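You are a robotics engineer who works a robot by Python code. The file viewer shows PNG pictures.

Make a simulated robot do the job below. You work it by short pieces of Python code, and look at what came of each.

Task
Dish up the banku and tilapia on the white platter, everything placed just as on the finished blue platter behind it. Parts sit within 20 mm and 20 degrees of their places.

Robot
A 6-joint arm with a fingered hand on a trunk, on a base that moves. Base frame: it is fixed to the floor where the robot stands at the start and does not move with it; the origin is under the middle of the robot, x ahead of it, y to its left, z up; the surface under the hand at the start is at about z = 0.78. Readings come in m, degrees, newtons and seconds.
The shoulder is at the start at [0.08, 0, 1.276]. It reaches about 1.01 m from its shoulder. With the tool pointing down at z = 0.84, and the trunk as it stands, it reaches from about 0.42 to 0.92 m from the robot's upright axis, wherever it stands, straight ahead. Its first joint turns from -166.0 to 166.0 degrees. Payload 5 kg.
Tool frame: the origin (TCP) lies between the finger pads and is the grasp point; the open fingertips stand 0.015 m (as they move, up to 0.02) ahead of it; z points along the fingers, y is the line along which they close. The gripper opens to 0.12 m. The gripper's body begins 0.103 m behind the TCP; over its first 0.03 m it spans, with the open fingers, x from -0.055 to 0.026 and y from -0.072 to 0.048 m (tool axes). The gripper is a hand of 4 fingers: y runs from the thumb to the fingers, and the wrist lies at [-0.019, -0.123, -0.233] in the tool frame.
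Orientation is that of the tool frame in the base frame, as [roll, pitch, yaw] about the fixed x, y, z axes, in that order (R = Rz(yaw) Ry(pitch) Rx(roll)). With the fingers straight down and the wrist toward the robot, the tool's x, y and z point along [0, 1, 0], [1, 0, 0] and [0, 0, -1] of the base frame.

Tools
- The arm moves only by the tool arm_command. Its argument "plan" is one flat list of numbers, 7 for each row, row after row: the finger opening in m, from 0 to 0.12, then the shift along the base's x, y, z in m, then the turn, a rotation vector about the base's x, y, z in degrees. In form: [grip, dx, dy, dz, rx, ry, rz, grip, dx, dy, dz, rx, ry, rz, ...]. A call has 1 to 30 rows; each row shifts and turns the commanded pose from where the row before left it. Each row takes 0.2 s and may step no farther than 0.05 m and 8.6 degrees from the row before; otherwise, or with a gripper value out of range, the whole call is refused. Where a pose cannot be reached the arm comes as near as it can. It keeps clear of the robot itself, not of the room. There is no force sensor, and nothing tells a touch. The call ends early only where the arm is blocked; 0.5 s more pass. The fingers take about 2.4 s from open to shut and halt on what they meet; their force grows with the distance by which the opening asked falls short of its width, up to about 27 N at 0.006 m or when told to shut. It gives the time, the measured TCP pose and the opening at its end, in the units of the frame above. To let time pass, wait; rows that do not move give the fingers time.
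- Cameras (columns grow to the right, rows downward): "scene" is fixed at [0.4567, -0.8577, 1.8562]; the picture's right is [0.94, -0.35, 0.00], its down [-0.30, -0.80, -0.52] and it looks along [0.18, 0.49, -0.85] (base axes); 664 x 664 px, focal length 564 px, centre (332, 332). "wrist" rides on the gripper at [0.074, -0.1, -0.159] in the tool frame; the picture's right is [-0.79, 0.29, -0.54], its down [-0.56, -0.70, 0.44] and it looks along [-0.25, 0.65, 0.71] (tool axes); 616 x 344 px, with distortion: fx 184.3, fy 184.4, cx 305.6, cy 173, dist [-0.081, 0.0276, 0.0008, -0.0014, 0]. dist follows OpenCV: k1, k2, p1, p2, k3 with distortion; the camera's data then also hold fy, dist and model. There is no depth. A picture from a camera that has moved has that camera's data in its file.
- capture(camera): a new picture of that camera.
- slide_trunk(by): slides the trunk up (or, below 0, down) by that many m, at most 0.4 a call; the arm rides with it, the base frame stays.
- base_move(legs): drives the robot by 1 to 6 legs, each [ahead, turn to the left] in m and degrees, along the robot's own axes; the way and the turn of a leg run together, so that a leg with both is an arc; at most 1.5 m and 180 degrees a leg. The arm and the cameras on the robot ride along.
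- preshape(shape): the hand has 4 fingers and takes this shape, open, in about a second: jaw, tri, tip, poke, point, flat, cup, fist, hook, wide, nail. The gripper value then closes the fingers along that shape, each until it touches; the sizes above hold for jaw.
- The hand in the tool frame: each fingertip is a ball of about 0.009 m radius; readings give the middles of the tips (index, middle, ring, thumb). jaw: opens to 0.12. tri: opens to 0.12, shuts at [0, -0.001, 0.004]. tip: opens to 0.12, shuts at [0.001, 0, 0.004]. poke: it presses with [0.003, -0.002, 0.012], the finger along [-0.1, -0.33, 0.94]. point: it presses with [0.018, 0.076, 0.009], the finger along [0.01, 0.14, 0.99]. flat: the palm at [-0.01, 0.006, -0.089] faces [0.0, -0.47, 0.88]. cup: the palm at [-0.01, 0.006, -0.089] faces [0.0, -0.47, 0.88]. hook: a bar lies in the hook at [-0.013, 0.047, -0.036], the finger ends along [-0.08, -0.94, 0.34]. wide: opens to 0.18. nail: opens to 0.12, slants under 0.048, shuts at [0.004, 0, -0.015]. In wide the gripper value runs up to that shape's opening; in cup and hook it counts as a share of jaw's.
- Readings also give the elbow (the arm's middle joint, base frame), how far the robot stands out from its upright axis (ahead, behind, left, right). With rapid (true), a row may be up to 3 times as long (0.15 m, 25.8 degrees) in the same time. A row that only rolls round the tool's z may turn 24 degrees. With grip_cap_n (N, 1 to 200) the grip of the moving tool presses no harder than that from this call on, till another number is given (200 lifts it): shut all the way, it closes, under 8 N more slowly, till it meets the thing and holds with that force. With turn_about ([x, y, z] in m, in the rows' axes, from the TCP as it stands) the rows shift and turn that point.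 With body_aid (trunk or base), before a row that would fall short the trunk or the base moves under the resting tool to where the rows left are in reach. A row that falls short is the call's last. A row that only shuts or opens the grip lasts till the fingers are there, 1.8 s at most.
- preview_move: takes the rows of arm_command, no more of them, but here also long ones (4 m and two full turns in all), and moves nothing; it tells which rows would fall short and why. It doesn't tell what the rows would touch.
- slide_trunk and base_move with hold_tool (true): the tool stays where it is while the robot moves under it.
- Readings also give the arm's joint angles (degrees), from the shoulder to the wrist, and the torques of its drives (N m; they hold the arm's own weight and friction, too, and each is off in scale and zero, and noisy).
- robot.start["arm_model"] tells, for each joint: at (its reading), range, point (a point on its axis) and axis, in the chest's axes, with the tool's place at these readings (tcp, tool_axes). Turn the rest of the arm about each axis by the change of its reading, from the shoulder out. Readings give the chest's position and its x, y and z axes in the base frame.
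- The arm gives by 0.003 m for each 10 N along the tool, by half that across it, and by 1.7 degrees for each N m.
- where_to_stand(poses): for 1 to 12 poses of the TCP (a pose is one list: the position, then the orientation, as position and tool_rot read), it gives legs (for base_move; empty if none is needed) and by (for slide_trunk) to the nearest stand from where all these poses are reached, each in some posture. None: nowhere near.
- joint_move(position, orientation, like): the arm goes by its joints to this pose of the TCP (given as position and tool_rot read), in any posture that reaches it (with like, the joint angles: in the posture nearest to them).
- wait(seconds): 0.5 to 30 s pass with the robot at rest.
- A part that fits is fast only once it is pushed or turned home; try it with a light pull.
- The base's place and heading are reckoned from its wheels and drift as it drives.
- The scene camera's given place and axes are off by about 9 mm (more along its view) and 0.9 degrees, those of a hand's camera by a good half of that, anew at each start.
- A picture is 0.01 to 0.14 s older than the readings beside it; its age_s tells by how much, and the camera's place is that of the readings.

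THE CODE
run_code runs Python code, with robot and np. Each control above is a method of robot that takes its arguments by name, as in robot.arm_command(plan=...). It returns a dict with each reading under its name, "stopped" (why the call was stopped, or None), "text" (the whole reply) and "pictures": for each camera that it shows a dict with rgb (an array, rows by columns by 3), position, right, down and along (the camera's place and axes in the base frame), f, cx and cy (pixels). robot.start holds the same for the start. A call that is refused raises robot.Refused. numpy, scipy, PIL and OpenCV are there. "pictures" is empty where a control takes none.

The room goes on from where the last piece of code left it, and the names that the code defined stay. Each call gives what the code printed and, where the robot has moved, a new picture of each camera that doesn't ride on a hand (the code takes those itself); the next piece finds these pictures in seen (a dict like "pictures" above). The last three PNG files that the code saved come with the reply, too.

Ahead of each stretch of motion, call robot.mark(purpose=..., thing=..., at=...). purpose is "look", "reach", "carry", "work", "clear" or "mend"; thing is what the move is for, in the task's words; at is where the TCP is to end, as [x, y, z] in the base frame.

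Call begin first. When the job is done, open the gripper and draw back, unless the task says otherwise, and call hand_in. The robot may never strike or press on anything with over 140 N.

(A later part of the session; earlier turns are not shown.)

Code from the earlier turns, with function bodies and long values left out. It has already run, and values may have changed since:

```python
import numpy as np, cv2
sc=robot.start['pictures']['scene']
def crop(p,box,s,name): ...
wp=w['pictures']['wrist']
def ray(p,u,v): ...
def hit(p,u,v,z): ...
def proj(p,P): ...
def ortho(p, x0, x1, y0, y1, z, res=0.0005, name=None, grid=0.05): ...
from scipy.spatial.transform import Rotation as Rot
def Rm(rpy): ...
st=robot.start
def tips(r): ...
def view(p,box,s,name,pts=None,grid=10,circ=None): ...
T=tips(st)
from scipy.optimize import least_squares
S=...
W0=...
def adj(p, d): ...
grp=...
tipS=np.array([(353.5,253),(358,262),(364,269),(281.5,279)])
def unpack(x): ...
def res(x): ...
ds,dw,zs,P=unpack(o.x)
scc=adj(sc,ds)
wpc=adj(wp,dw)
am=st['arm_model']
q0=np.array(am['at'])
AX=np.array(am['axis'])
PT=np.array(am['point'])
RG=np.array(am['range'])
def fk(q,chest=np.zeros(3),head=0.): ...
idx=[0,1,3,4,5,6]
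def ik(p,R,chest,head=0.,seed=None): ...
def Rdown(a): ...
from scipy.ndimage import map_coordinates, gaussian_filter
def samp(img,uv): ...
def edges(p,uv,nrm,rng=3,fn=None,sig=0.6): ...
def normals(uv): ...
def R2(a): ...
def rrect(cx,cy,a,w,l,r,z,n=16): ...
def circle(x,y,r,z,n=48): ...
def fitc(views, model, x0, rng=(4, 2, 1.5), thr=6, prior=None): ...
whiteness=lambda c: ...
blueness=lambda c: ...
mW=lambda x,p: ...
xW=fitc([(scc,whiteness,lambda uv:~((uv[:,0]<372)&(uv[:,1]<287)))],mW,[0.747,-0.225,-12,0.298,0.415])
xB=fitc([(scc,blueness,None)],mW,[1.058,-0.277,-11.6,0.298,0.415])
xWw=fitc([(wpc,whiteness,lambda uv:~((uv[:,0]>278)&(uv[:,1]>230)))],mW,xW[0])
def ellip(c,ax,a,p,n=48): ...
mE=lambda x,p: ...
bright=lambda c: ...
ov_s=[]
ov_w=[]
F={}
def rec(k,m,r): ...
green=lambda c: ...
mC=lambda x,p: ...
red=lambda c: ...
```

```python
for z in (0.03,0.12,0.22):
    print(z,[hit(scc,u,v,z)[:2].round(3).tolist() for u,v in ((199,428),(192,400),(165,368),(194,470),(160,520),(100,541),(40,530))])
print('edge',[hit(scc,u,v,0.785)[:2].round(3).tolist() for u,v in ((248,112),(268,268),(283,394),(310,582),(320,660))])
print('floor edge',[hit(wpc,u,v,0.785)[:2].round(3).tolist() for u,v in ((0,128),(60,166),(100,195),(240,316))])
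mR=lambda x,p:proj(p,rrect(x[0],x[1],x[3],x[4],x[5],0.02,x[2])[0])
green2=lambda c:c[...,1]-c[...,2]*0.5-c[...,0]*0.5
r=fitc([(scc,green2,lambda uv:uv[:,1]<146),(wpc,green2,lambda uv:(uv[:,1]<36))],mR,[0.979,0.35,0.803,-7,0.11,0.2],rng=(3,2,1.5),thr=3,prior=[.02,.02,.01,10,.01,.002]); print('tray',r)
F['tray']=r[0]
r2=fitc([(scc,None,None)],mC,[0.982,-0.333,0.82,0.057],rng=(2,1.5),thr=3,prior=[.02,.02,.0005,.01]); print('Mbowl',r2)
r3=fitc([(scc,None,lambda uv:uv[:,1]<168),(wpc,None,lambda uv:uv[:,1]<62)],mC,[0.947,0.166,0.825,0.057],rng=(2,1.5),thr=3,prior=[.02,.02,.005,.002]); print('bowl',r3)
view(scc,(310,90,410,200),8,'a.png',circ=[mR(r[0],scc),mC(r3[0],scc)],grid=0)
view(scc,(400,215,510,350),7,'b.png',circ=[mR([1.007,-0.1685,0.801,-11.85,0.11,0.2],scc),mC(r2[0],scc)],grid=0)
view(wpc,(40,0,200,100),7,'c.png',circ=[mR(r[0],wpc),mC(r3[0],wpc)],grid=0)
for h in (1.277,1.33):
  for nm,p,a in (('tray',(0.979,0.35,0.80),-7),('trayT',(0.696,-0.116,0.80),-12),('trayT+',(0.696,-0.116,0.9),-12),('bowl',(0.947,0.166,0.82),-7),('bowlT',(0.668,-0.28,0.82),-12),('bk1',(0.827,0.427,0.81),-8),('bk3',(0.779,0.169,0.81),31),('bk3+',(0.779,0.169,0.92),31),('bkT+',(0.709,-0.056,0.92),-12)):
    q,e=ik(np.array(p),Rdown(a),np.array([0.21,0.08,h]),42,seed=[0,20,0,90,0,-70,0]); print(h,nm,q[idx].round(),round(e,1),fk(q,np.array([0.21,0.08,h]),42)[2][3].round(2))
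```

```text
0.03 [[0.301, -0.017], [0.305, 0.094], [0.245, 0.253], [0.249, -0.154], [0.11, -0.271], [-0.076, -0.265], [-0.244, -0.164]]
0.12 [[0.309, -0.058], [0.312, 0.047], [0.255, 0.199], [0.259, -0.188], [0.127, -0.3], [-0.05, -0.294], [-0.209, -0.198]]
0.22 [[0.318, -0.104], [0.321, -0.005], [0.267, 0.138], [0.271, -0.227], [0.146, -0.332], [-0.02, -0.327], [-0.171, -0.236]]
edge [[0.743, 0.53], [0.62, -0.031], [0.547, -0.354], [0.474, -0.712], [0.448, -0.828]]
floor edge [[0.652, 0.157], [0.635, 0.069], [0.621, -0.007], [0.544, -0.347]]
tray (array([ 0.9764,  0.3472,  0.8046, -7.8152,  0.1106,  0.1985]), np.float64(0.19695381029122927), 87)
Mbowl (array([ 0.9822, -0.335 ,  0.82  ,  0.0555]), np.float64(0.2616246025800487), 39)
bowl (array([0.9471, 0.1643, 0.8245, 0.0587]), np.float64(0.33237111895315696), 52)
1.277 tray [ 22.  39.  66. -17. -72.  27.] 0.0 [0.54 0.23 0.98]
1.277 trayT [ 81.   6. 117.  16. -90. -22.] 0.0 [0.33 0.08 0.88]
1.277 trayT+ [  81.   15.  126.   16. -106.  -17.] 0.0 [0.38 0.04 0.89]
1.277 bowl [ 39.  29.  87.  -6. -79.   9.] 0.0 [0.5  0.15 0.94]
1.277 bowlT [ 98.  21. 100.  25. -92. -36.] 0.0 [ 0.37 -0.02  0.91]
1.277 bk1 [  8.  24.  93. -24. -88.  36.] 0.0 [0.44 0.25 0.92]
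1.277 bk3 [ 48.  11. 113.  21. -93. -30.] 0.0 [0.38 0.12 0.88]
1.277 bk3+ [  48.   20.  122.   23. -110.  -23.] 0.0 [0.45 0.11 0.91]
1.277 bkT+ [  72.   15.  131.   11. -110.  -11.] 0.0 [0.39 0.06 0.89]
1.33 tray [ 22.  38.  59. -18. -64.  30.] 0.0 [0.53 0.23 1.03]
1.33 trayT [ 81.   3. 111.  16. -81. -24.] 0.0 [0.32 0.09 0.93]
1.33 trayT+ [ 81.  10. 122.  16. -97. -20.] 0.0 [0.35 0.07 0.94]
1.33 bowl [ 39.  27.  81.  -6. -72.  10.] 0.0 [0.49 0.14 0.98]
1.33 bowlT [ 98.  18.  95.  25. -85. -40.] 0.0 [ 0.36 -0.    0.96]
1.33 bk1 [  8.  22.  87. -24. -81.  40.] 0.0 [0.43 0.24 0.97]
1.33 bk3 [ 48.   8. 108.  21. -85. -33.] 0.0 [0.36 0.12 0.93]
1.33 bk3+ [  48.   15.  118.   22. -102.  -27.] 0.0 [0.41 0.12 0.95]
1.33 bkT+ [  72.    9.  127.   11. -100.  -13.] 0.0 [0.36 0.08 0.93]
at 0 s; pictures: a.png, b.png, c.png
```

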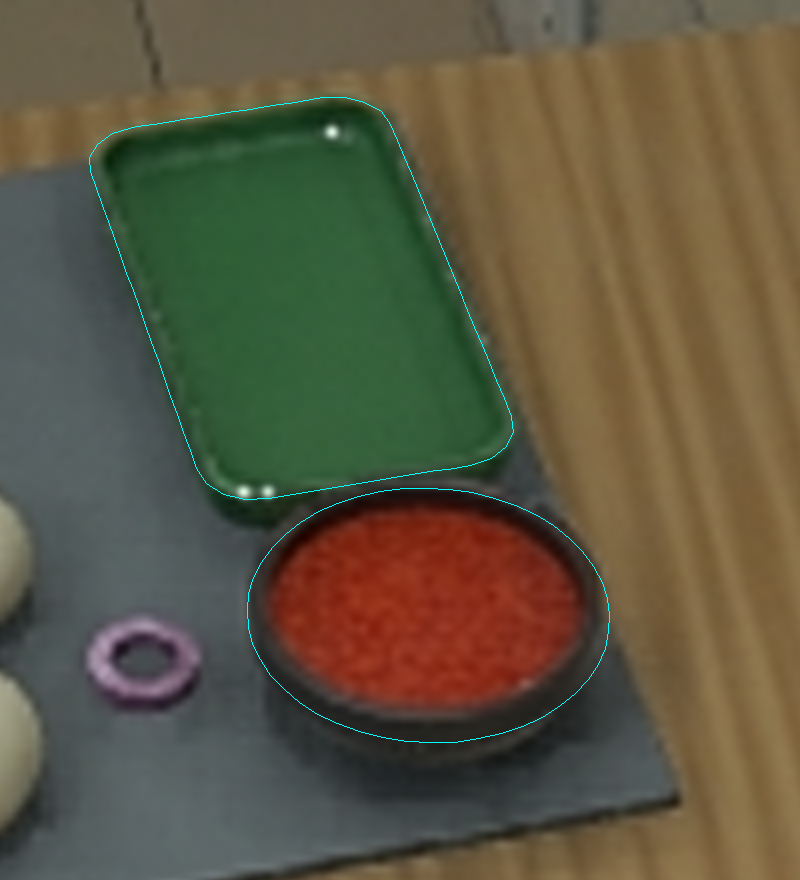

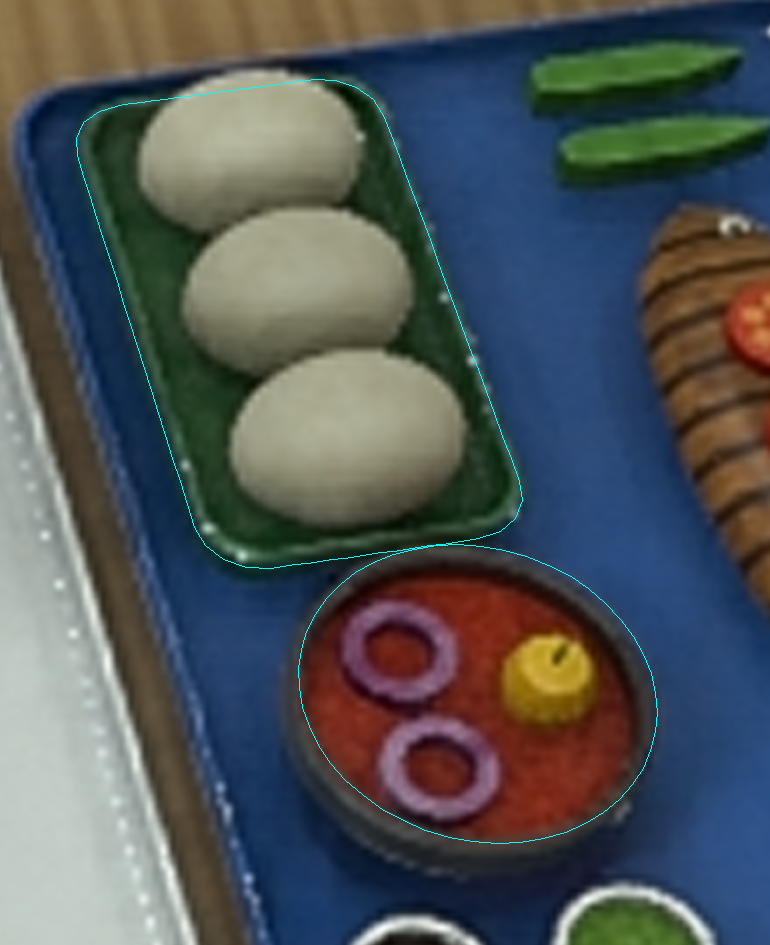

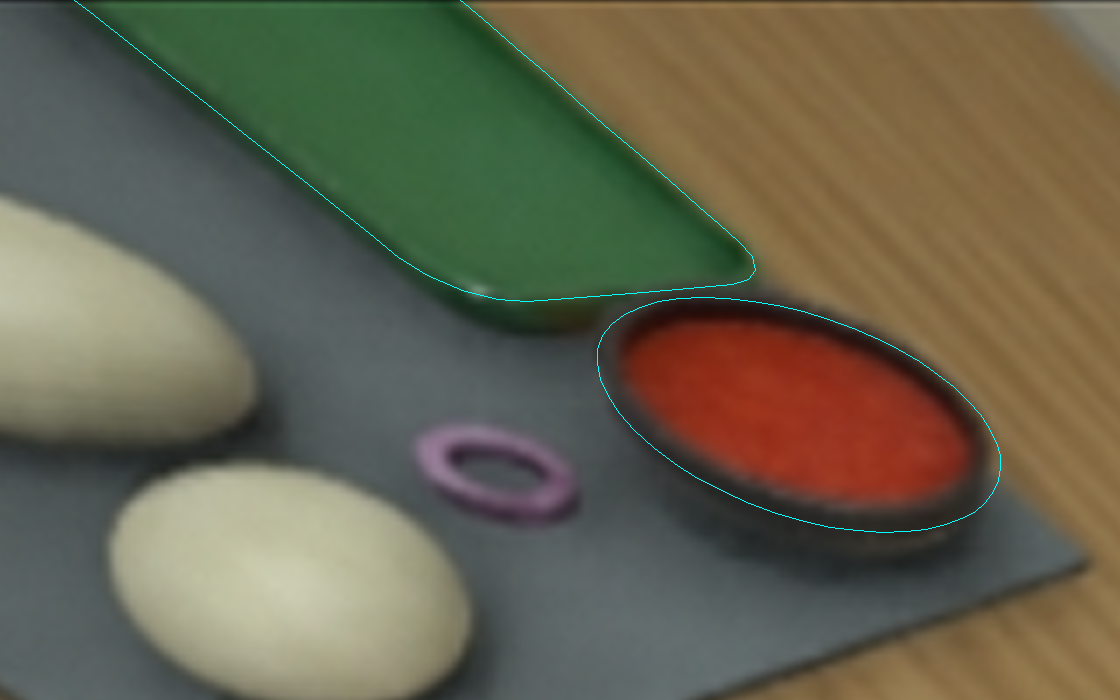

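```python
from scipy.spatial.transform import Slerp
cur=st; LOG=[]
def upd(r):
    global cur
    cur=r
    print('t',r['t'],'pos',r['position'],'rot',r['tool_rot'],'w',r['width'],'stopped',r['stopped'])
    return r
def snap(cam='wrist'):
    p=robot.capture(camera=cam)['pictures'][cam]; p=dict(p); p['rd']={k:v for k,v in cur.items() if k not in('pictures','text')}; p['cam']=cam; LOG.append(p); return p
robot.mark(purpose='reach',thing='green tray for the banku',at=[0.976,0.347,0.803])
r=upd(robot.base_move(legs=[[0.214,42]])); print(r['text'])
w1=snap(); s1=snap('scene')
crop(w1,(0,0,616,344),2,'a.png')
```

```text
t 3.0 pos [0.8684, 0.3212, 1.0747] rot [180.0, 0.0, 133.1] w 0.1196 stopped None
t: 3.0
position: [0.8684, 0.3212, 1.0747]
tool_rot: [180.0, 0.0, 133.1]
width: 0.1196
shape: jaw
fingertips: [[0.0081, 0.0676, 0.0041], [-0.0145, 0.0687, 0.0057], [-0.0358, 0.0685, 0.0005], [0.0001, -0.0688, 0.0027]]
joint angles: [33.4, 49.2, 0.0, 99.1, 21.4, -114.6, -18.6]
joint torques: [-0.23, 23.6, 1.02, 8.35, 0.32, 1.48, -0.22]
elbow: [0.5815, 0.1852, 1.042]
trunk travel left (down, up): [-0.555, 0.285]
robot x, y, heading: [0.1963, 0.0748, 42.9]
stands out: [0.75, 0.296, 0.338, 0.35]
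chest position: [0.1971, 0.0764, 1.2753]
chest axes: [[0.7303, 0.6831, -0.0003], [-0.6831, 0.7303, 0.0], [0.0003, 0.0002, 1.0]]
at 3 s; pictures: scene, a.png
```

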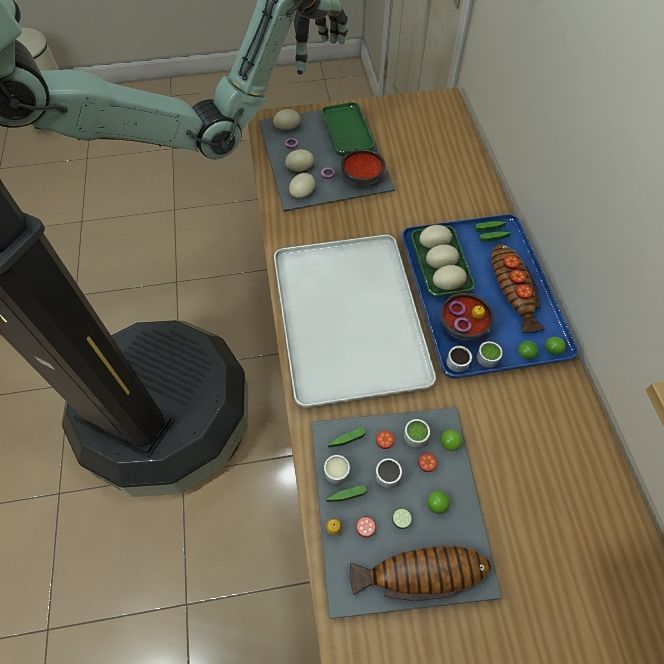

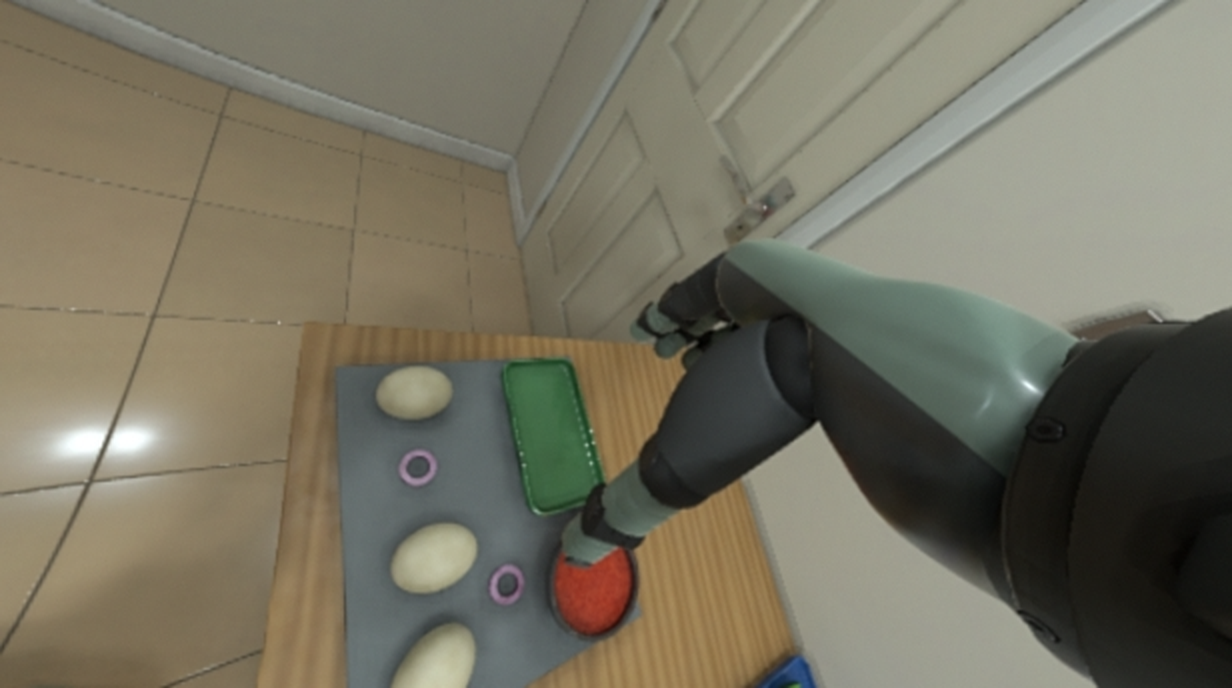

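```python
def path_rows(wps,p0,R0,g0,blend=0.04,vmax=0.045,amax=0.018,vend=None,rmax=8.0):
    # wps: list of (position, rotation matrix or heading, grip); rounded corners, smooth speed
    P=[np.array(p0,float)]; Q=[Rot.from_matrix(R0)]; G=[g0]
    for w in wps:
        P.append(np.array(w[0],float)); Rr=w[1] if np.ndim(w[1])==2 else Rdown(w[1]); Q.append(Rot.from_matrix(Rr)); G.append(w[2])
    n=len(P); L=[max(np.linalg.norm(P[i+1]-P[i]),np.degrees((Q[i+1]*Q[i].inv()).magnitude())/rmax*vmax,1e-5) for i in range(n-1)]
    cs=np.r_[0,np.cumsum(L)]; P=np.array(P)
    rv=[np.zeros(3)]
    for i in range(n-1): rv.append(rv[-1]+(Q[i+1]*Q[i].inv()).as_rotvec())
    sl=Slerp(cs,Rot.concatenate(Q))
    lin=lambda s:np.array([np.interp(s,cs,P[:,k]) for k in range(3)])
    def at(s):
        for i in range(1,n-1):
            b=min(blend,L[i-1]*(0.5 if i>1 else 0.7),L[i]*(0.5 if i<n-2 else 0.7))
            if abs(s-cs[i])<b:
                t=(s-cs[i]+b)/(2*b); sa=cs[i]-b; sb=cs[i]+b
                p=(1-t)**2*lin(sa)+2*t*(1-t)*P[i]+t*t*lin(sb)
                ra=(sl(sa)*Q[i].inv()).as_rotvec(); rb=(sl(sb)*Q[i].inv()).as_rotvec()
                return p,Rot.from_rotvec((1-t)**2*ra+t*t*rb)*Q[i]
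        return lin(s),sl(min(max(s,0),cs[-1]))
    tot=cs[-1]; aend=amax if vend is None else vend
    ss=np.linspace(0,tot,2001); sm=(ss[1:]+ss[:-1])/2
    v=np.minimum(vmax,np.minimum(np.sqrt(2*amax*sm),np.sqrt(2*aend*(tot-sm))))
    tt=np.r_[0,np.cumsum(np.diff(ss)/v)]; N=max(1,int(np.ceil(tt[-1]-0.05)))
    rows=[]; pp=P[0]; qq=Q[0]; poses=[]
    for k in range(1,N+1):
        s=np.interp(k*tt[-1]/N,tt,ss); p,q=at(min(s,tot))
        rows.append([float(np.interp(s,cs,G)),*(p-pp),*np.degrees((q*qq.inv()).as_rotvec())]); pp,qq=p,q; poses.append((p,q.as_matrix()))
    return np.array(rows),poses
GRIP=0.12; CMD=None
def here(): return np.array(cur['position']),Rm(cur['tool_rot'])
def head(r=None):
    R=Rm((r or cur)['tool_rot']); return np.degrees(np.arctan2(R[1,1],R[0,1]))
def send(rows,**kw):
    global GRIP
    rows=np.array(rows,float)
    for i in range(0,len(rows),30):
        r=upd(robot.arm_command(plan=[round(float(x),5) for x in rows[i:i+30].ravel()],**kw))
        GRIP=float(rows[i:i+30][-1,0])
        if r['stopped']: print(r['text']); break
    return r
def go(wps,pre=None,post=None,check=True,cap=None,dry=False,**kw):
    p0,R0=here(); g0=GRIP if pre is None else pre[-1][0]
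    rows,poses=path_rows(wps,p0,R0,g0,**kw)
    if pre is not None: rows=np.vstack([pre,rows])
    if post is not None: rows=np.vstack([rows,post])
    if check and len(rows)<=30:
        pv=robot.preview_move(plan=[round(float(x),5) for x in rows.ravel()])
        if dry: print(len(rows),pv); return rows
        if pv.get('short') or 'fall short' in pv['text'] and 'no row' not in pv['text'].lower(): print('PREVIEW',pv['text']); raise RuntimeError('preview')
    return send(rows,**({} if cap is None else {'grip_cap_n':cap}))
rows=go([((0.976,0.347,0.90),-7.8,0.12)],dry=True); print(rows)
```

```text
9 {'stopped': None, 'text': 'every row is in reach\nfingertips at the last pose, as now bent (base frame): [[1.044, 0.345, 0.896], [1.042, 0.323, 0.895], [1.039, 0.301, 0.9], [0.907, 0.355, 0.898]]', 'every row is in reach': '', 'fingertips at the last pose, as now bent (base frame)': [[1.044, 0.345, 0.896], [1.042, 0.323, 0.895], [1.039, 0.301, 0.9], [0.907, 0.355, 0.898]], 'pictures': {}}
[[ 0.12    0.0035  0.0008 -0.0057  0.     -0.     -1.6464]
 [ 0.12    0.0099  0.0024 -0.0161 -0.      0.     -4.6938]
 [ 0.12    0.0156  0.0037 -0.0254  0.      0.     -7.3948]
 [ 0.12    0.0165  0.004  -0.0268  0.      0.     -7.81  ]
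 [ 0.12    0.0165  0.004  -0.0268 -0.      0.     -7.81  ]
 [ 0.12    0.0165  0.004  -0.0268  0.      0.     -7.81  ]
 [ 0.12    0.0156  0.0037 -0.0254 -0.      0.     -7.3948]
 [ 0.12    0.0099  0.0024 -0.0161  0.      0.     -4.6938]
 [ 0.12    0.0035  0.0008 -0.0057 -0.     -0.     -1.6464]]
at 3 s; pictures: scene
```

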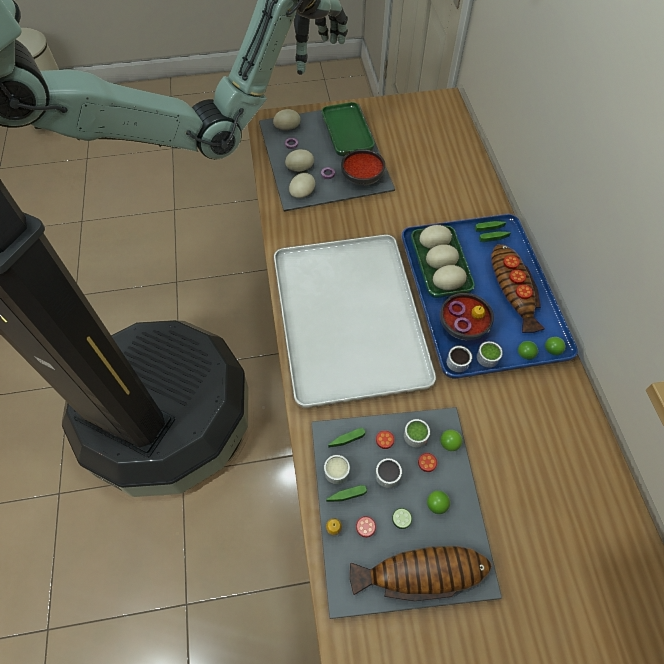

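```python
def go(wps,pre=None,post=None,cap=None,dry=False,**kw):
    p0,R0=here(); g0=GRIP if pre is None else pre[-1][0]
    rows,poses=path_rows(wps,p0,R0,g0,**kw)
    if pre is not None: rows=np.vstack([pre,rows])
    if post is not None: rows=np.vstack([rows,post])
    pv=robot.preview_move(plan=[round(float(x),5) for x in rows[:30].ravel()])
    if dry: print(len(rows),pv['text']); return rows
    if 'every row is in reach' not in pv['text']: print('PREVIEW',pv['text']); raise RuntimeError('preview')
    return send(rows,**({} if cap is None else {'grip_cap_n':cap}))
def shape(s):
    global GRIP
    r=upd(robot.preshape(shape=s)); GRIP=min(r['width'],0.18 if s=='wide' else 0.12); print(r['fingertips']); return r
shape('wide')
r=go([((0.976,0.347,0.89),-7.8,0.14)]); print(r['fingertips'],r['joint angles'],r['chest position'])
w2=snap(); s2=snap('scene')
crop(w2,(0,0,616,344),2,'a.png')
view(adj(s2,ds),(270,20,410,170),7,'b.png',proj(adj(s2,ds),tips(cur)))
```

```text
t 3.9 pos [0.8682, 0.321, 1.0749] rot [180.0, 0.0, 133.1] w 0.1768 stopped None
[[0.0079, 0.0977, -0.0167], [-0.0144, 0.0971, -0.0171], [-0.0369, 0.0955, -0.0182], [0.0009, -0.1003, -0.0181]]
t 6.2 pos [0.9752, 0.3473, 0.8883] rot [-180.0, 0.0, 82.1] w 0.1417 stopped None
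[[0.0077, 0.0737, -0.001], [-0.0143, 0.076, -0.0015], [-0.0363, 0.0801, -0.0063], [0.0001, -0.0743, -0.0021]] [23.4, 43.9, 0.0, 71.9, -16.3, -82.3, 24.8] [0.1969, 0.0761, 1.2753]
at 6 s; pictures: scene, a.png, b.png
```

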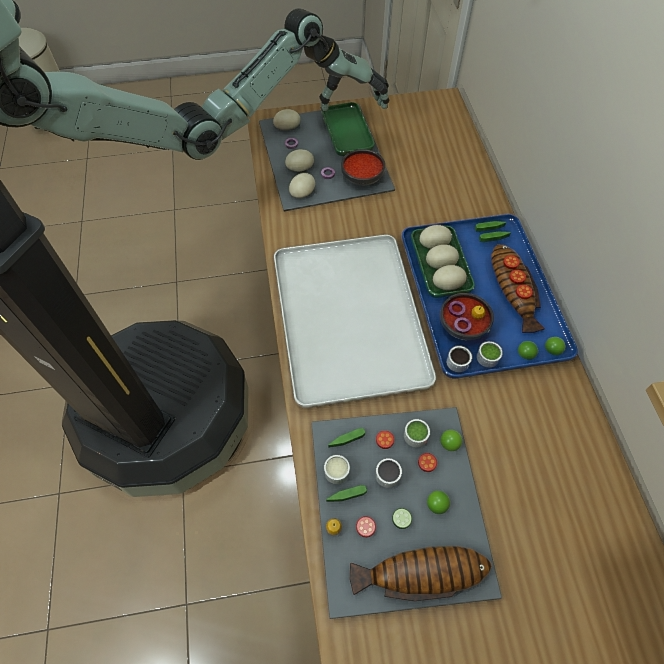

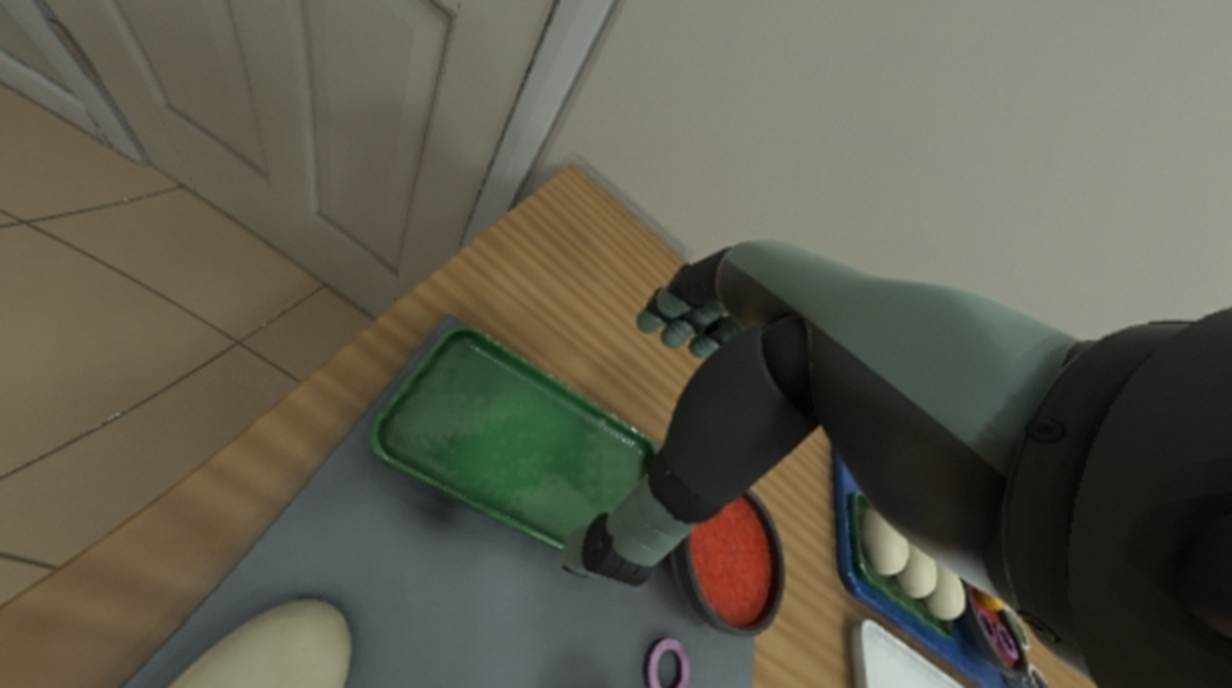

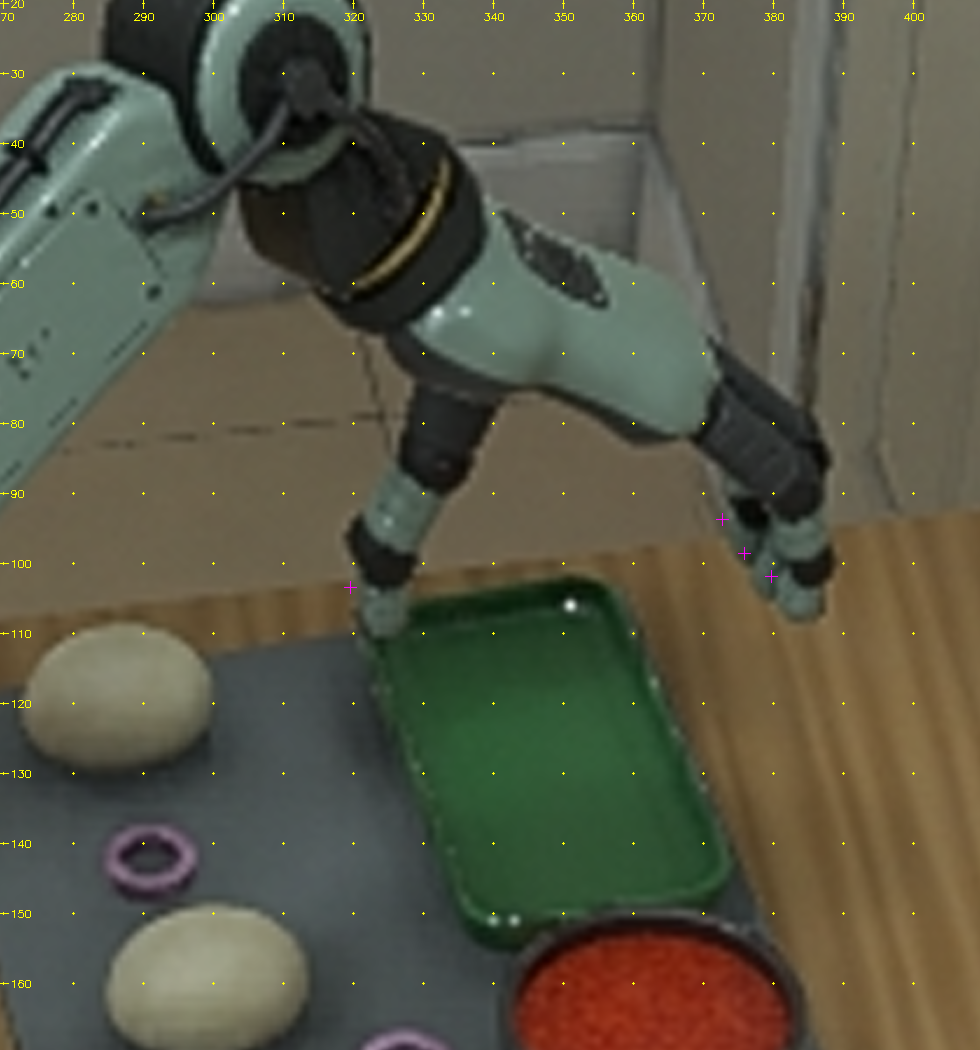

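```python
view(w1,(140,150,340,344),6,'a.png')
view(w2,(170,140,400,344),5,'b.png')
view(s1,(260,0,410,220),5,'c.png',proj(adj(s1,ds),tips(s1['rd'])))
```

```text
at 6 s; pictures: a.png, b.png, c.png
```

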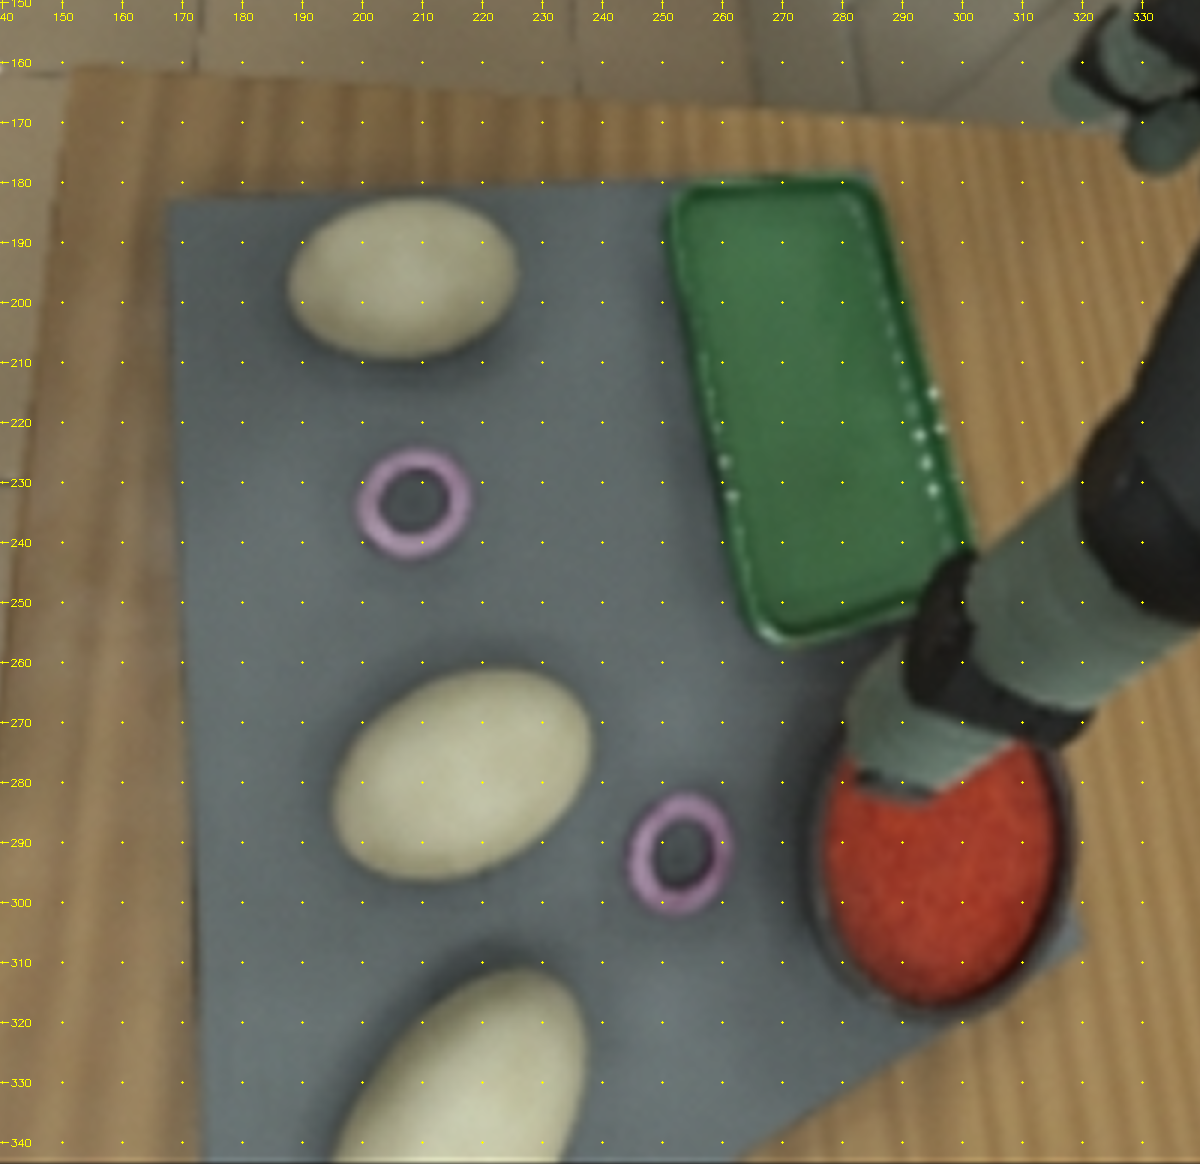

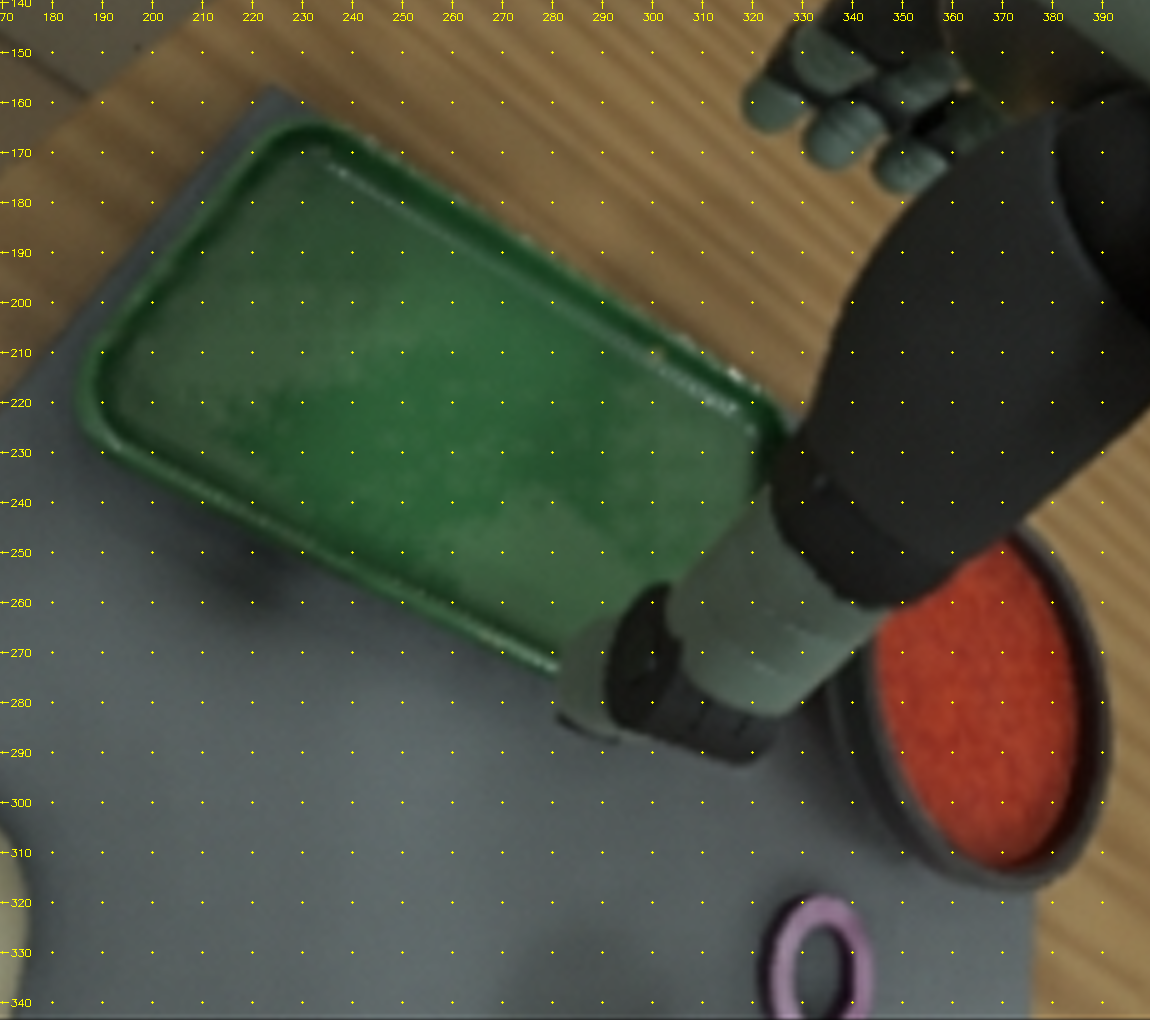

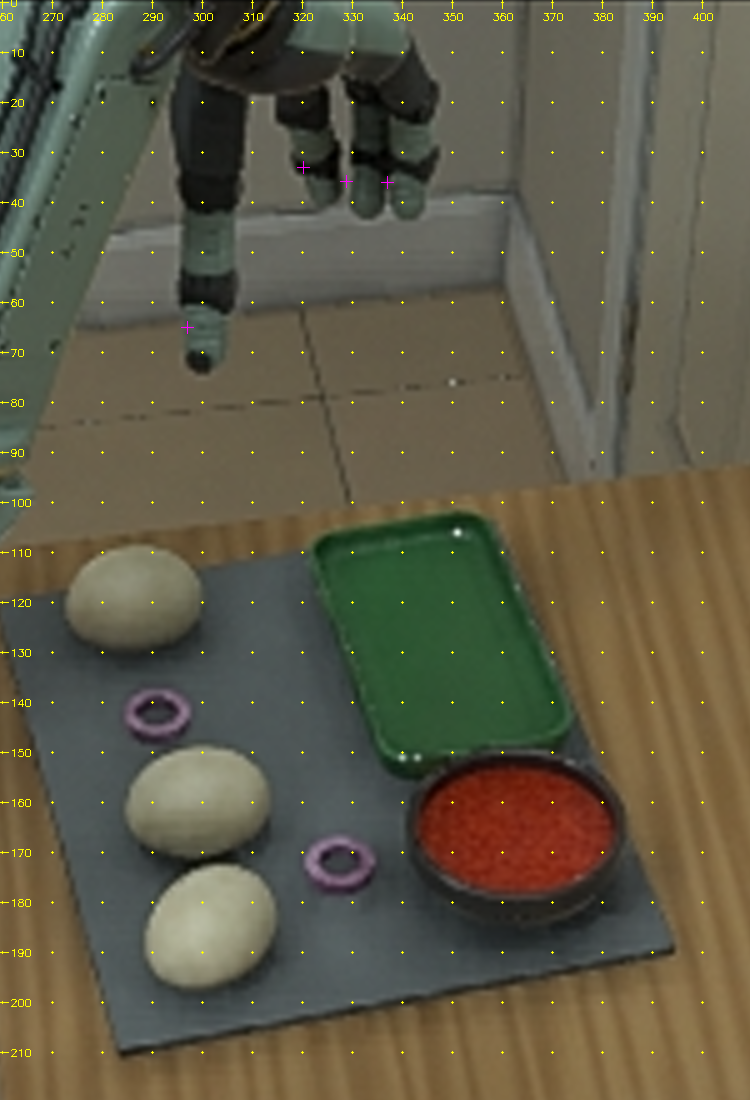

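```python
S.update({'LmSW':(283.4,209.8),'TNW':(247.5,111.5),'TNE':(459,88)})
wp['rd']={k:v for k,v in st.items() if k not in('pictures','text')}
OBS=[(wp,0,W0),
 (w1,1,{'LmNW':(167.1,182.9),'LmSE':(320.6,307.4),'TNW':(151.6,160.3),'ringA':(208.6,233.4),'ringB':(252.9,291.8),'bk1':(206.8,195.9),'LmNE':(284.9,177.9)}),
 (w2,1,{'LmNE':(224.0,156.2),'ringB':(334.2,334.0),'TNE':(285.8,81.3)})]
TS=[(0,T,tipS),(1,tips(s1['rd']),np.array([(324.6,38.2),(333.0,40.2),(341.2,40.4),(299.6,70)])),(1,tips(s2['rd'])[1:],np.array([(379.9,102.1),(383.9,105.0),(324.3,107.3)]))]
TW=[(w2,[0,1,2],np.array([(323.6,160.6),(336.6,167.6),(350.2,172.8)])),(w1,[0,1],np.array([(320.5,164.5),(332.7,173)]))]
grp.update({'LmNE':'mat','TNW':'tab','TNE':'tab','ringA':'ringB'})
SIG={'TNE':2.0,'TNW':1.2,'LmNE':0.8}
CEN={0:np.zeros(3),1:np.array([0.197,0.076,0])}
def standT(k,d):
    Rz=Rot.from_euler('z',d[2],degrees=True).as_matrix(); c=CEN[k]
    return Rz,c+np.r_[d[:2],0]-Rz@c        # world = Rz@reading + t
def movecam(p,Rz,t):
    q=dict(p)
    for k in('right','down','along'): q[k]=Rz@np.array(p[k])
    q['position']=Rz@np.array(p['position'])+t; return q
def bundle(verbose=True):
    global ds,dw,ZS,PW,SD
    cnt={}
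    for k in S: cnt[k]=1
    for p,s_,o in OBS:
        for k in o: cnt[k]=cnt.get(k,0)+1
    names=[k for k in cnt if cnt[k]>1]; gs=sorted(set(grp.get(k,k) for k in names)); ns=len(CEN)-1; nv=len(OBS)
    def unpack(x):
        i=12; sd={0:np.zeros(3)}
        for k in range(ns): sd[k+1]=x[i:i+3]; i+=3
        vn=x[i:i+6*nv].reshape(-1,6); i+=6*nv
        zs=dict(zip(gs,x[i:i+len(gs)])); i+=len(gs); xy=x[i:].reshape(-1,2)
        return x[:6],x[6:12],sd,vn,zs,{k:np.r_[xy[j],zs[grp.get(k,k)]] for j,k in enumerate(names)}
    def res(x,lab=None):
        ds,dw,sd,vn,zs,P=unpack(x); a=adj(sc,ds); r=[]
        def add(v,l):
            r.extend(np.ravel(v))
            if lab is not None: lab.append((l,np.round(np.ravel(v),1)))
        ks=[k for k in names if k in S]; e=(proj(a,np.array([P[k] for k in ks]))-np.array([S[k] for k in ks]))
        for k,v in zip(ks,e): add(v/SIG.get(k,0.4),'S'+k)
        for j,(p,s_,o) in enumerate(OBS):
            b=movecam(adj(p,dw+vn[j]),*standT(s_,sd[s_])); ks=[k for k in o if k in P]
            e=proj(b,np.array([P[k] for k in ks]))-np.array([o[k] for k in ks])
            for k,v in zip(ks,e): add(v/SIG.get(k,0.4),'W%d'%j+k)
            add(vn[j]/[.08,.08,.08,.0006,.0006,.0006],'vn%d'%j)
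        for s_,Tp,uv in TS:
            Rz,t=standT(s_,sd[s_]); add((proj(a,Tp@Rz.T+t)-uv)/1.5,'tipS')
        for p,ii,uv in TW: add((proj(adj(p,dw),tips(p['rd'])[ii])-uv)/2.0,'tipW')
        add(np.r_[ds[:3]/0.6,ds[3:]/[0.006,0.006,0.01],dw[:3]/0.35,dw[3:]/0.0035],'prior')
        for k in range(ns): add(sd[k+1]/[0.015,0.015,1.5],'stand')
        add([(zs['mat']-0.783)/0.008,(zs['ringB']-zs['mat']-0.005)/0.002,(zs['mat']-zs['tab']-0.003)/0.0015],'z')
        for g,(zz,sg) in ZP.items(): add([(zs[g]-zz)/sg],'zp'+g)
        return np.array(r)
    def init(k):
        if k in S: return hit(scc,*S[k],0.8)[:2]
        for p,s_,o in OBS:
            if k in o: return hit(p,*o[k],0.8)[:2]
    x0=np.r_[np.zeros(12+3*ns+6*nv),np.full(len(gs),0.8),np.ravel([init(k) for k in names])]
    o=least_squares(res,x0,x_scale='jac'); ds,dw,SD,vn,ZS,PW=unpack(o.x)
    sg=unpack(np.sqrt(np.diag(np.linalg.inv(o.jac.T@o.jac))))
    print('ds',ds,sg[0]);print('dw',dw,sg[1]);print('stand',SD,sg[2]);print({k:(round(float(v),4),round(float(sg[4][k]),4)) for k,v in ZS.items()},o.cost)
    lab=[]; res(o.x,lab); print([(l,v.tolist()) for l,v in lab if abs(v).max()>1.3])
ZP={}
STAND=1
def toR(Pw,k=None):
    k=STAND if k is None else k; Rz,t=standT(k,SD[k]); return (np.array(Pw)-t)@Rz
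def C(p,stand=None):
    # calibrated camera in the present stand's reading frame
    Rz,t=standT(STAND,SD[STAND])
    if 'dist' not in p: return movecam(adj(p,ds),Rz.T,-Rz.T@t)
    q=adj(p,dw)
    if stand is not None and stand!=STAND: q=movecam(movecam(q,*standT(stand,SD[stand])),Rz.T,-Rz.T@t)
    return q
bundle()
```

```text
ds [-0.2781  0.417   0.9824 -0.0011 -0.0025  0.0028] [0.168  0.1979 0.2493 0.0036 0.0032 0.0057]
dw [-0.039  -0.4358 -0.0883 -0.0059  0.0022 -0.0064] [0.2094 0.1973 0.2093 0.0014 0.0014 0.0018]
stand {0: array([0., 0., 0.]), 1: array([-0.0028, -0.0008, -1.1583])} {0: array([0., 0., 0.]), 1: array([0.0034, 0.0053, 0.2744])}
{'Mb': (0.8097, 0.0026), 'Mcb': (0.8148, 0.0029), 'Meye': (0.8029, 0.0035), 'Mpep': (0.8275, 0.0029), 'Mr': (0.8201, 0.0026), 'Mt': (0.8222, 0.0027), 'bk1': (0.8111, 0.0029), 'cup': (0.8184, 0.0024), 'lB': (0.794, 0.003), 'mat': (0.7882, 0.002), 'ringB': (0.7955, 0.0018), 'sl': (0.7956, 0.0026), 'tab': (0.7844, 0.0025)} 17.7140242369318
[('prior', [-0.5, 0.7, 1.6, -0.2, -0.4, 0.3, -0.1, -1.2, -0.3, -1.7, 0.6, -1.8])]
at 6 s; pictures: none, as the robot has not moved
```

```python
def poly(pts):
    pts=np.array(pts,np.float32)
    return lambda uv:np.array([cv2.pointPolygonTest(pts,(float(u),float(v)),False)<0 for u,v in uv])
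hand=poly([(275,295),(275,255),(315,215),(312,140),(360,115),(616,100),(616,344),(520,344),(410,225),(345,270),(325,298)])
S1,W1,W2=C(s1),C(w1),C(w2)
mR=lambda x,p:proj(p,rrect(x[0],x[1],x[3],x[4],x[5],x[6],x[2])[0])
c=toR([0.976,0.347,0.803])
r=fitc([(S1,green2,lambda uv:(uv[:,1]<146)&~((uv[:,0]<338)&(uv[:,1]>112))),(W1,green2,hand),(W2,green2,hand)],mR,[*c,-6.7,0.11,0.2,0.018],rng=(5,3,1.5),thr=2,prior=[.02,.02,.01,10,.01,.01,.005]); print('tray',r); tray=r[0]
view(W2,(170,140,400,344),4,'a.png',circ=[mR(tray,W2)],grid=0)
view(W1,(230,160,340,330),6,'b.png',circ=[mR(tray,W1)],grid=0)
view(S1,(310,90,410,200),8,'c.png',circ=[mR(tray,S1)],grid=0)
mW=lambda x,p:proj(p,rrect(*x[:5],0.025,x[5])[0])
c=toR([0.748,-0.225,0.8])
r=fitc([(S1,whiteness,None),(C(wp,0),whiteness,lambda uv:~((uv[:,0]>278)&(uv[:,1]>230)))],mW,[c[0],c[1],-10.8,0.298,0.416,0.8]); print('white',r); WH=r[0]
c=toR([1.0588,-0.277,0.8])
r=fitc([(S1,blueness,None)],mW,[c[0],c[1],-10.8,0.298,0.416,WH[5]],prior=[.1,.1,10,.1,.1,.0001]); print('blue',r); BL=r[0]
```

```text
tray (array([ 0.9713,  0.3618,  0.808 , -6.956 ,  0.1086,  0.1982,  0.0211]), np.float64(0.2112811510643457), 165)
white (array([  0.7537,  -0.2112, -10.9486,   0.2978,   0.4167,   0.7992]), np.float64(0.19744958489133557), 154)
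blue (array([  1.0659,  -0.2584, -10.8385,   0.2995,   0.4204,   0.7992]), np.float64(0.1994701098960964), 90)
at 6 s; pictures: a.png, b.png, c.png
```

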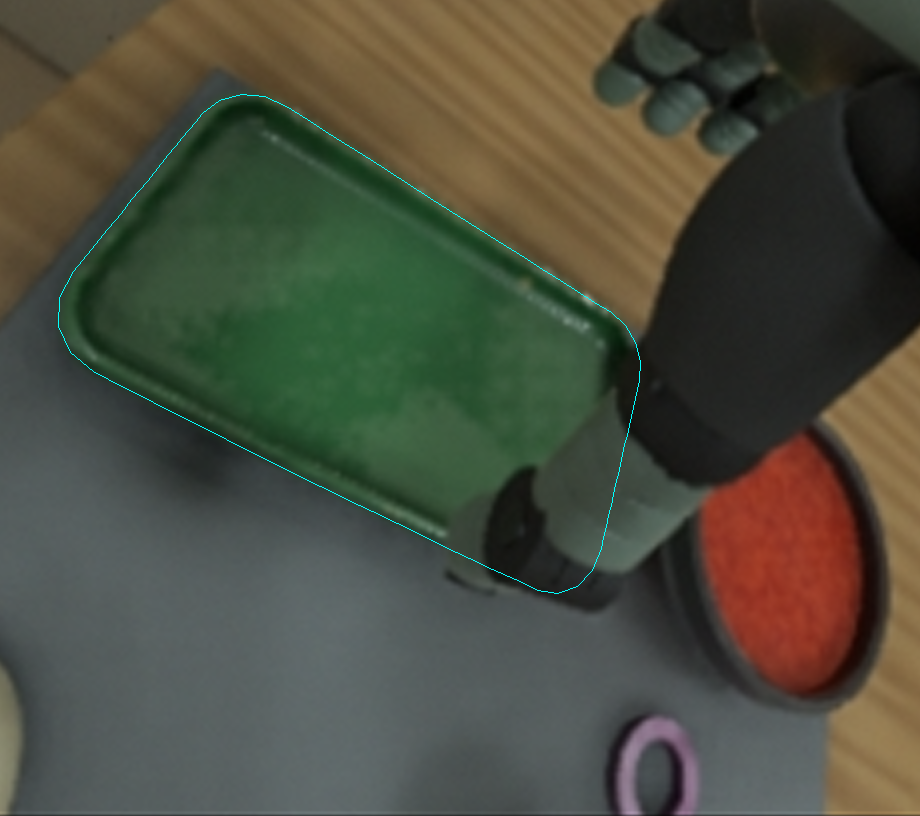

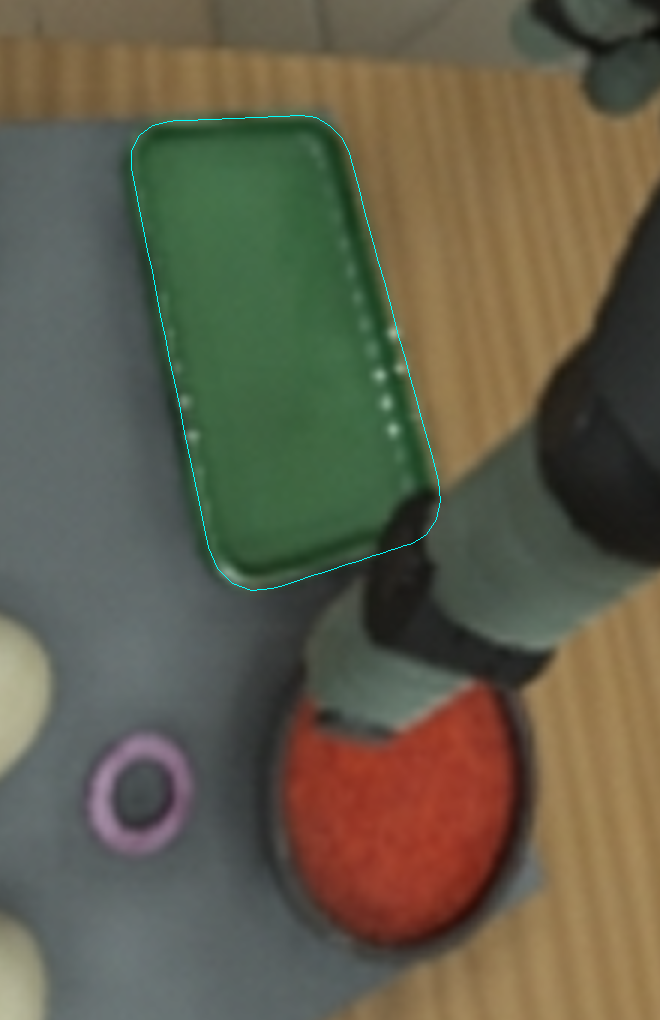

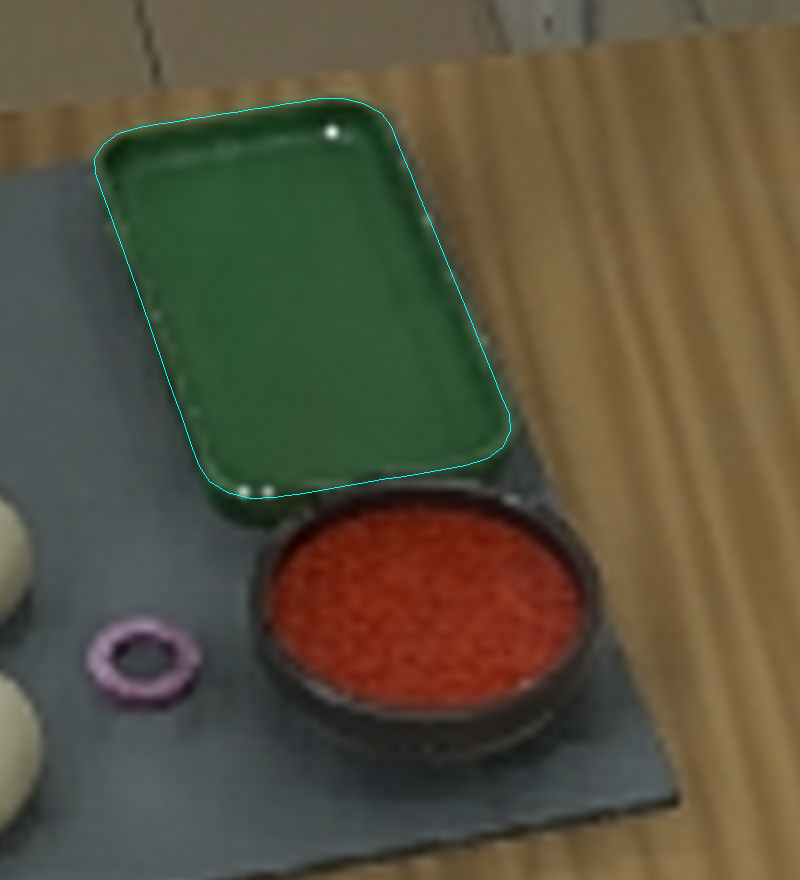

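```python
def uv_of(P,fr): return R2(-fr[2])@(np.array(P[:2])-fr[:2])
def xy_of(uv,fr): return R2(fr[2])@np.array(uv)+fr[:2]
def shut(g,n=1): return [[g,0,0,0,0,0,0]]*n
robot.mark(purpose='reach',thing='green tray for the banku',at=[0.9713,0.3618,0.806])
r=go([((0.9713,0.3618,0.845),-7,0.135),((0.9713,0.3618,0.8065),-7,0.132)],post=shut(0.09),cap=12,vend=0.008); print(r['fingertips'],tips(r))
w3=snap(); s3=snap('scene')
view(C(w3),(150,60,450,344),3.5,'a.png',circ=[mR(tray,C(w3))],grid=0)
view(C(s3),(290,60,410,180),8,'b.png',proj(C(s3),tips(cur)),grid=0)
```

```text
t 9.4 pos [0.9718, 0.3607, 0.8074] rot [180.0, -0.1, 83.1] w 0.0838 stopped None
[[0.0066, 0.0491, 0.0053], [-0.0137, 0.0521, 0.0048], [-0.0348, 0.0549, 0.0003], [0.0, -0.0478, 0.0043]] [[1.0213 0.3614 0.8021]
 [1.0219 0.3408 0.8026]
 [1.0221 0.3196 0.807 ]
 [0.9243 0.3664 0.8031]]
at 9 s; pictures: scene, a.png, b.png
```

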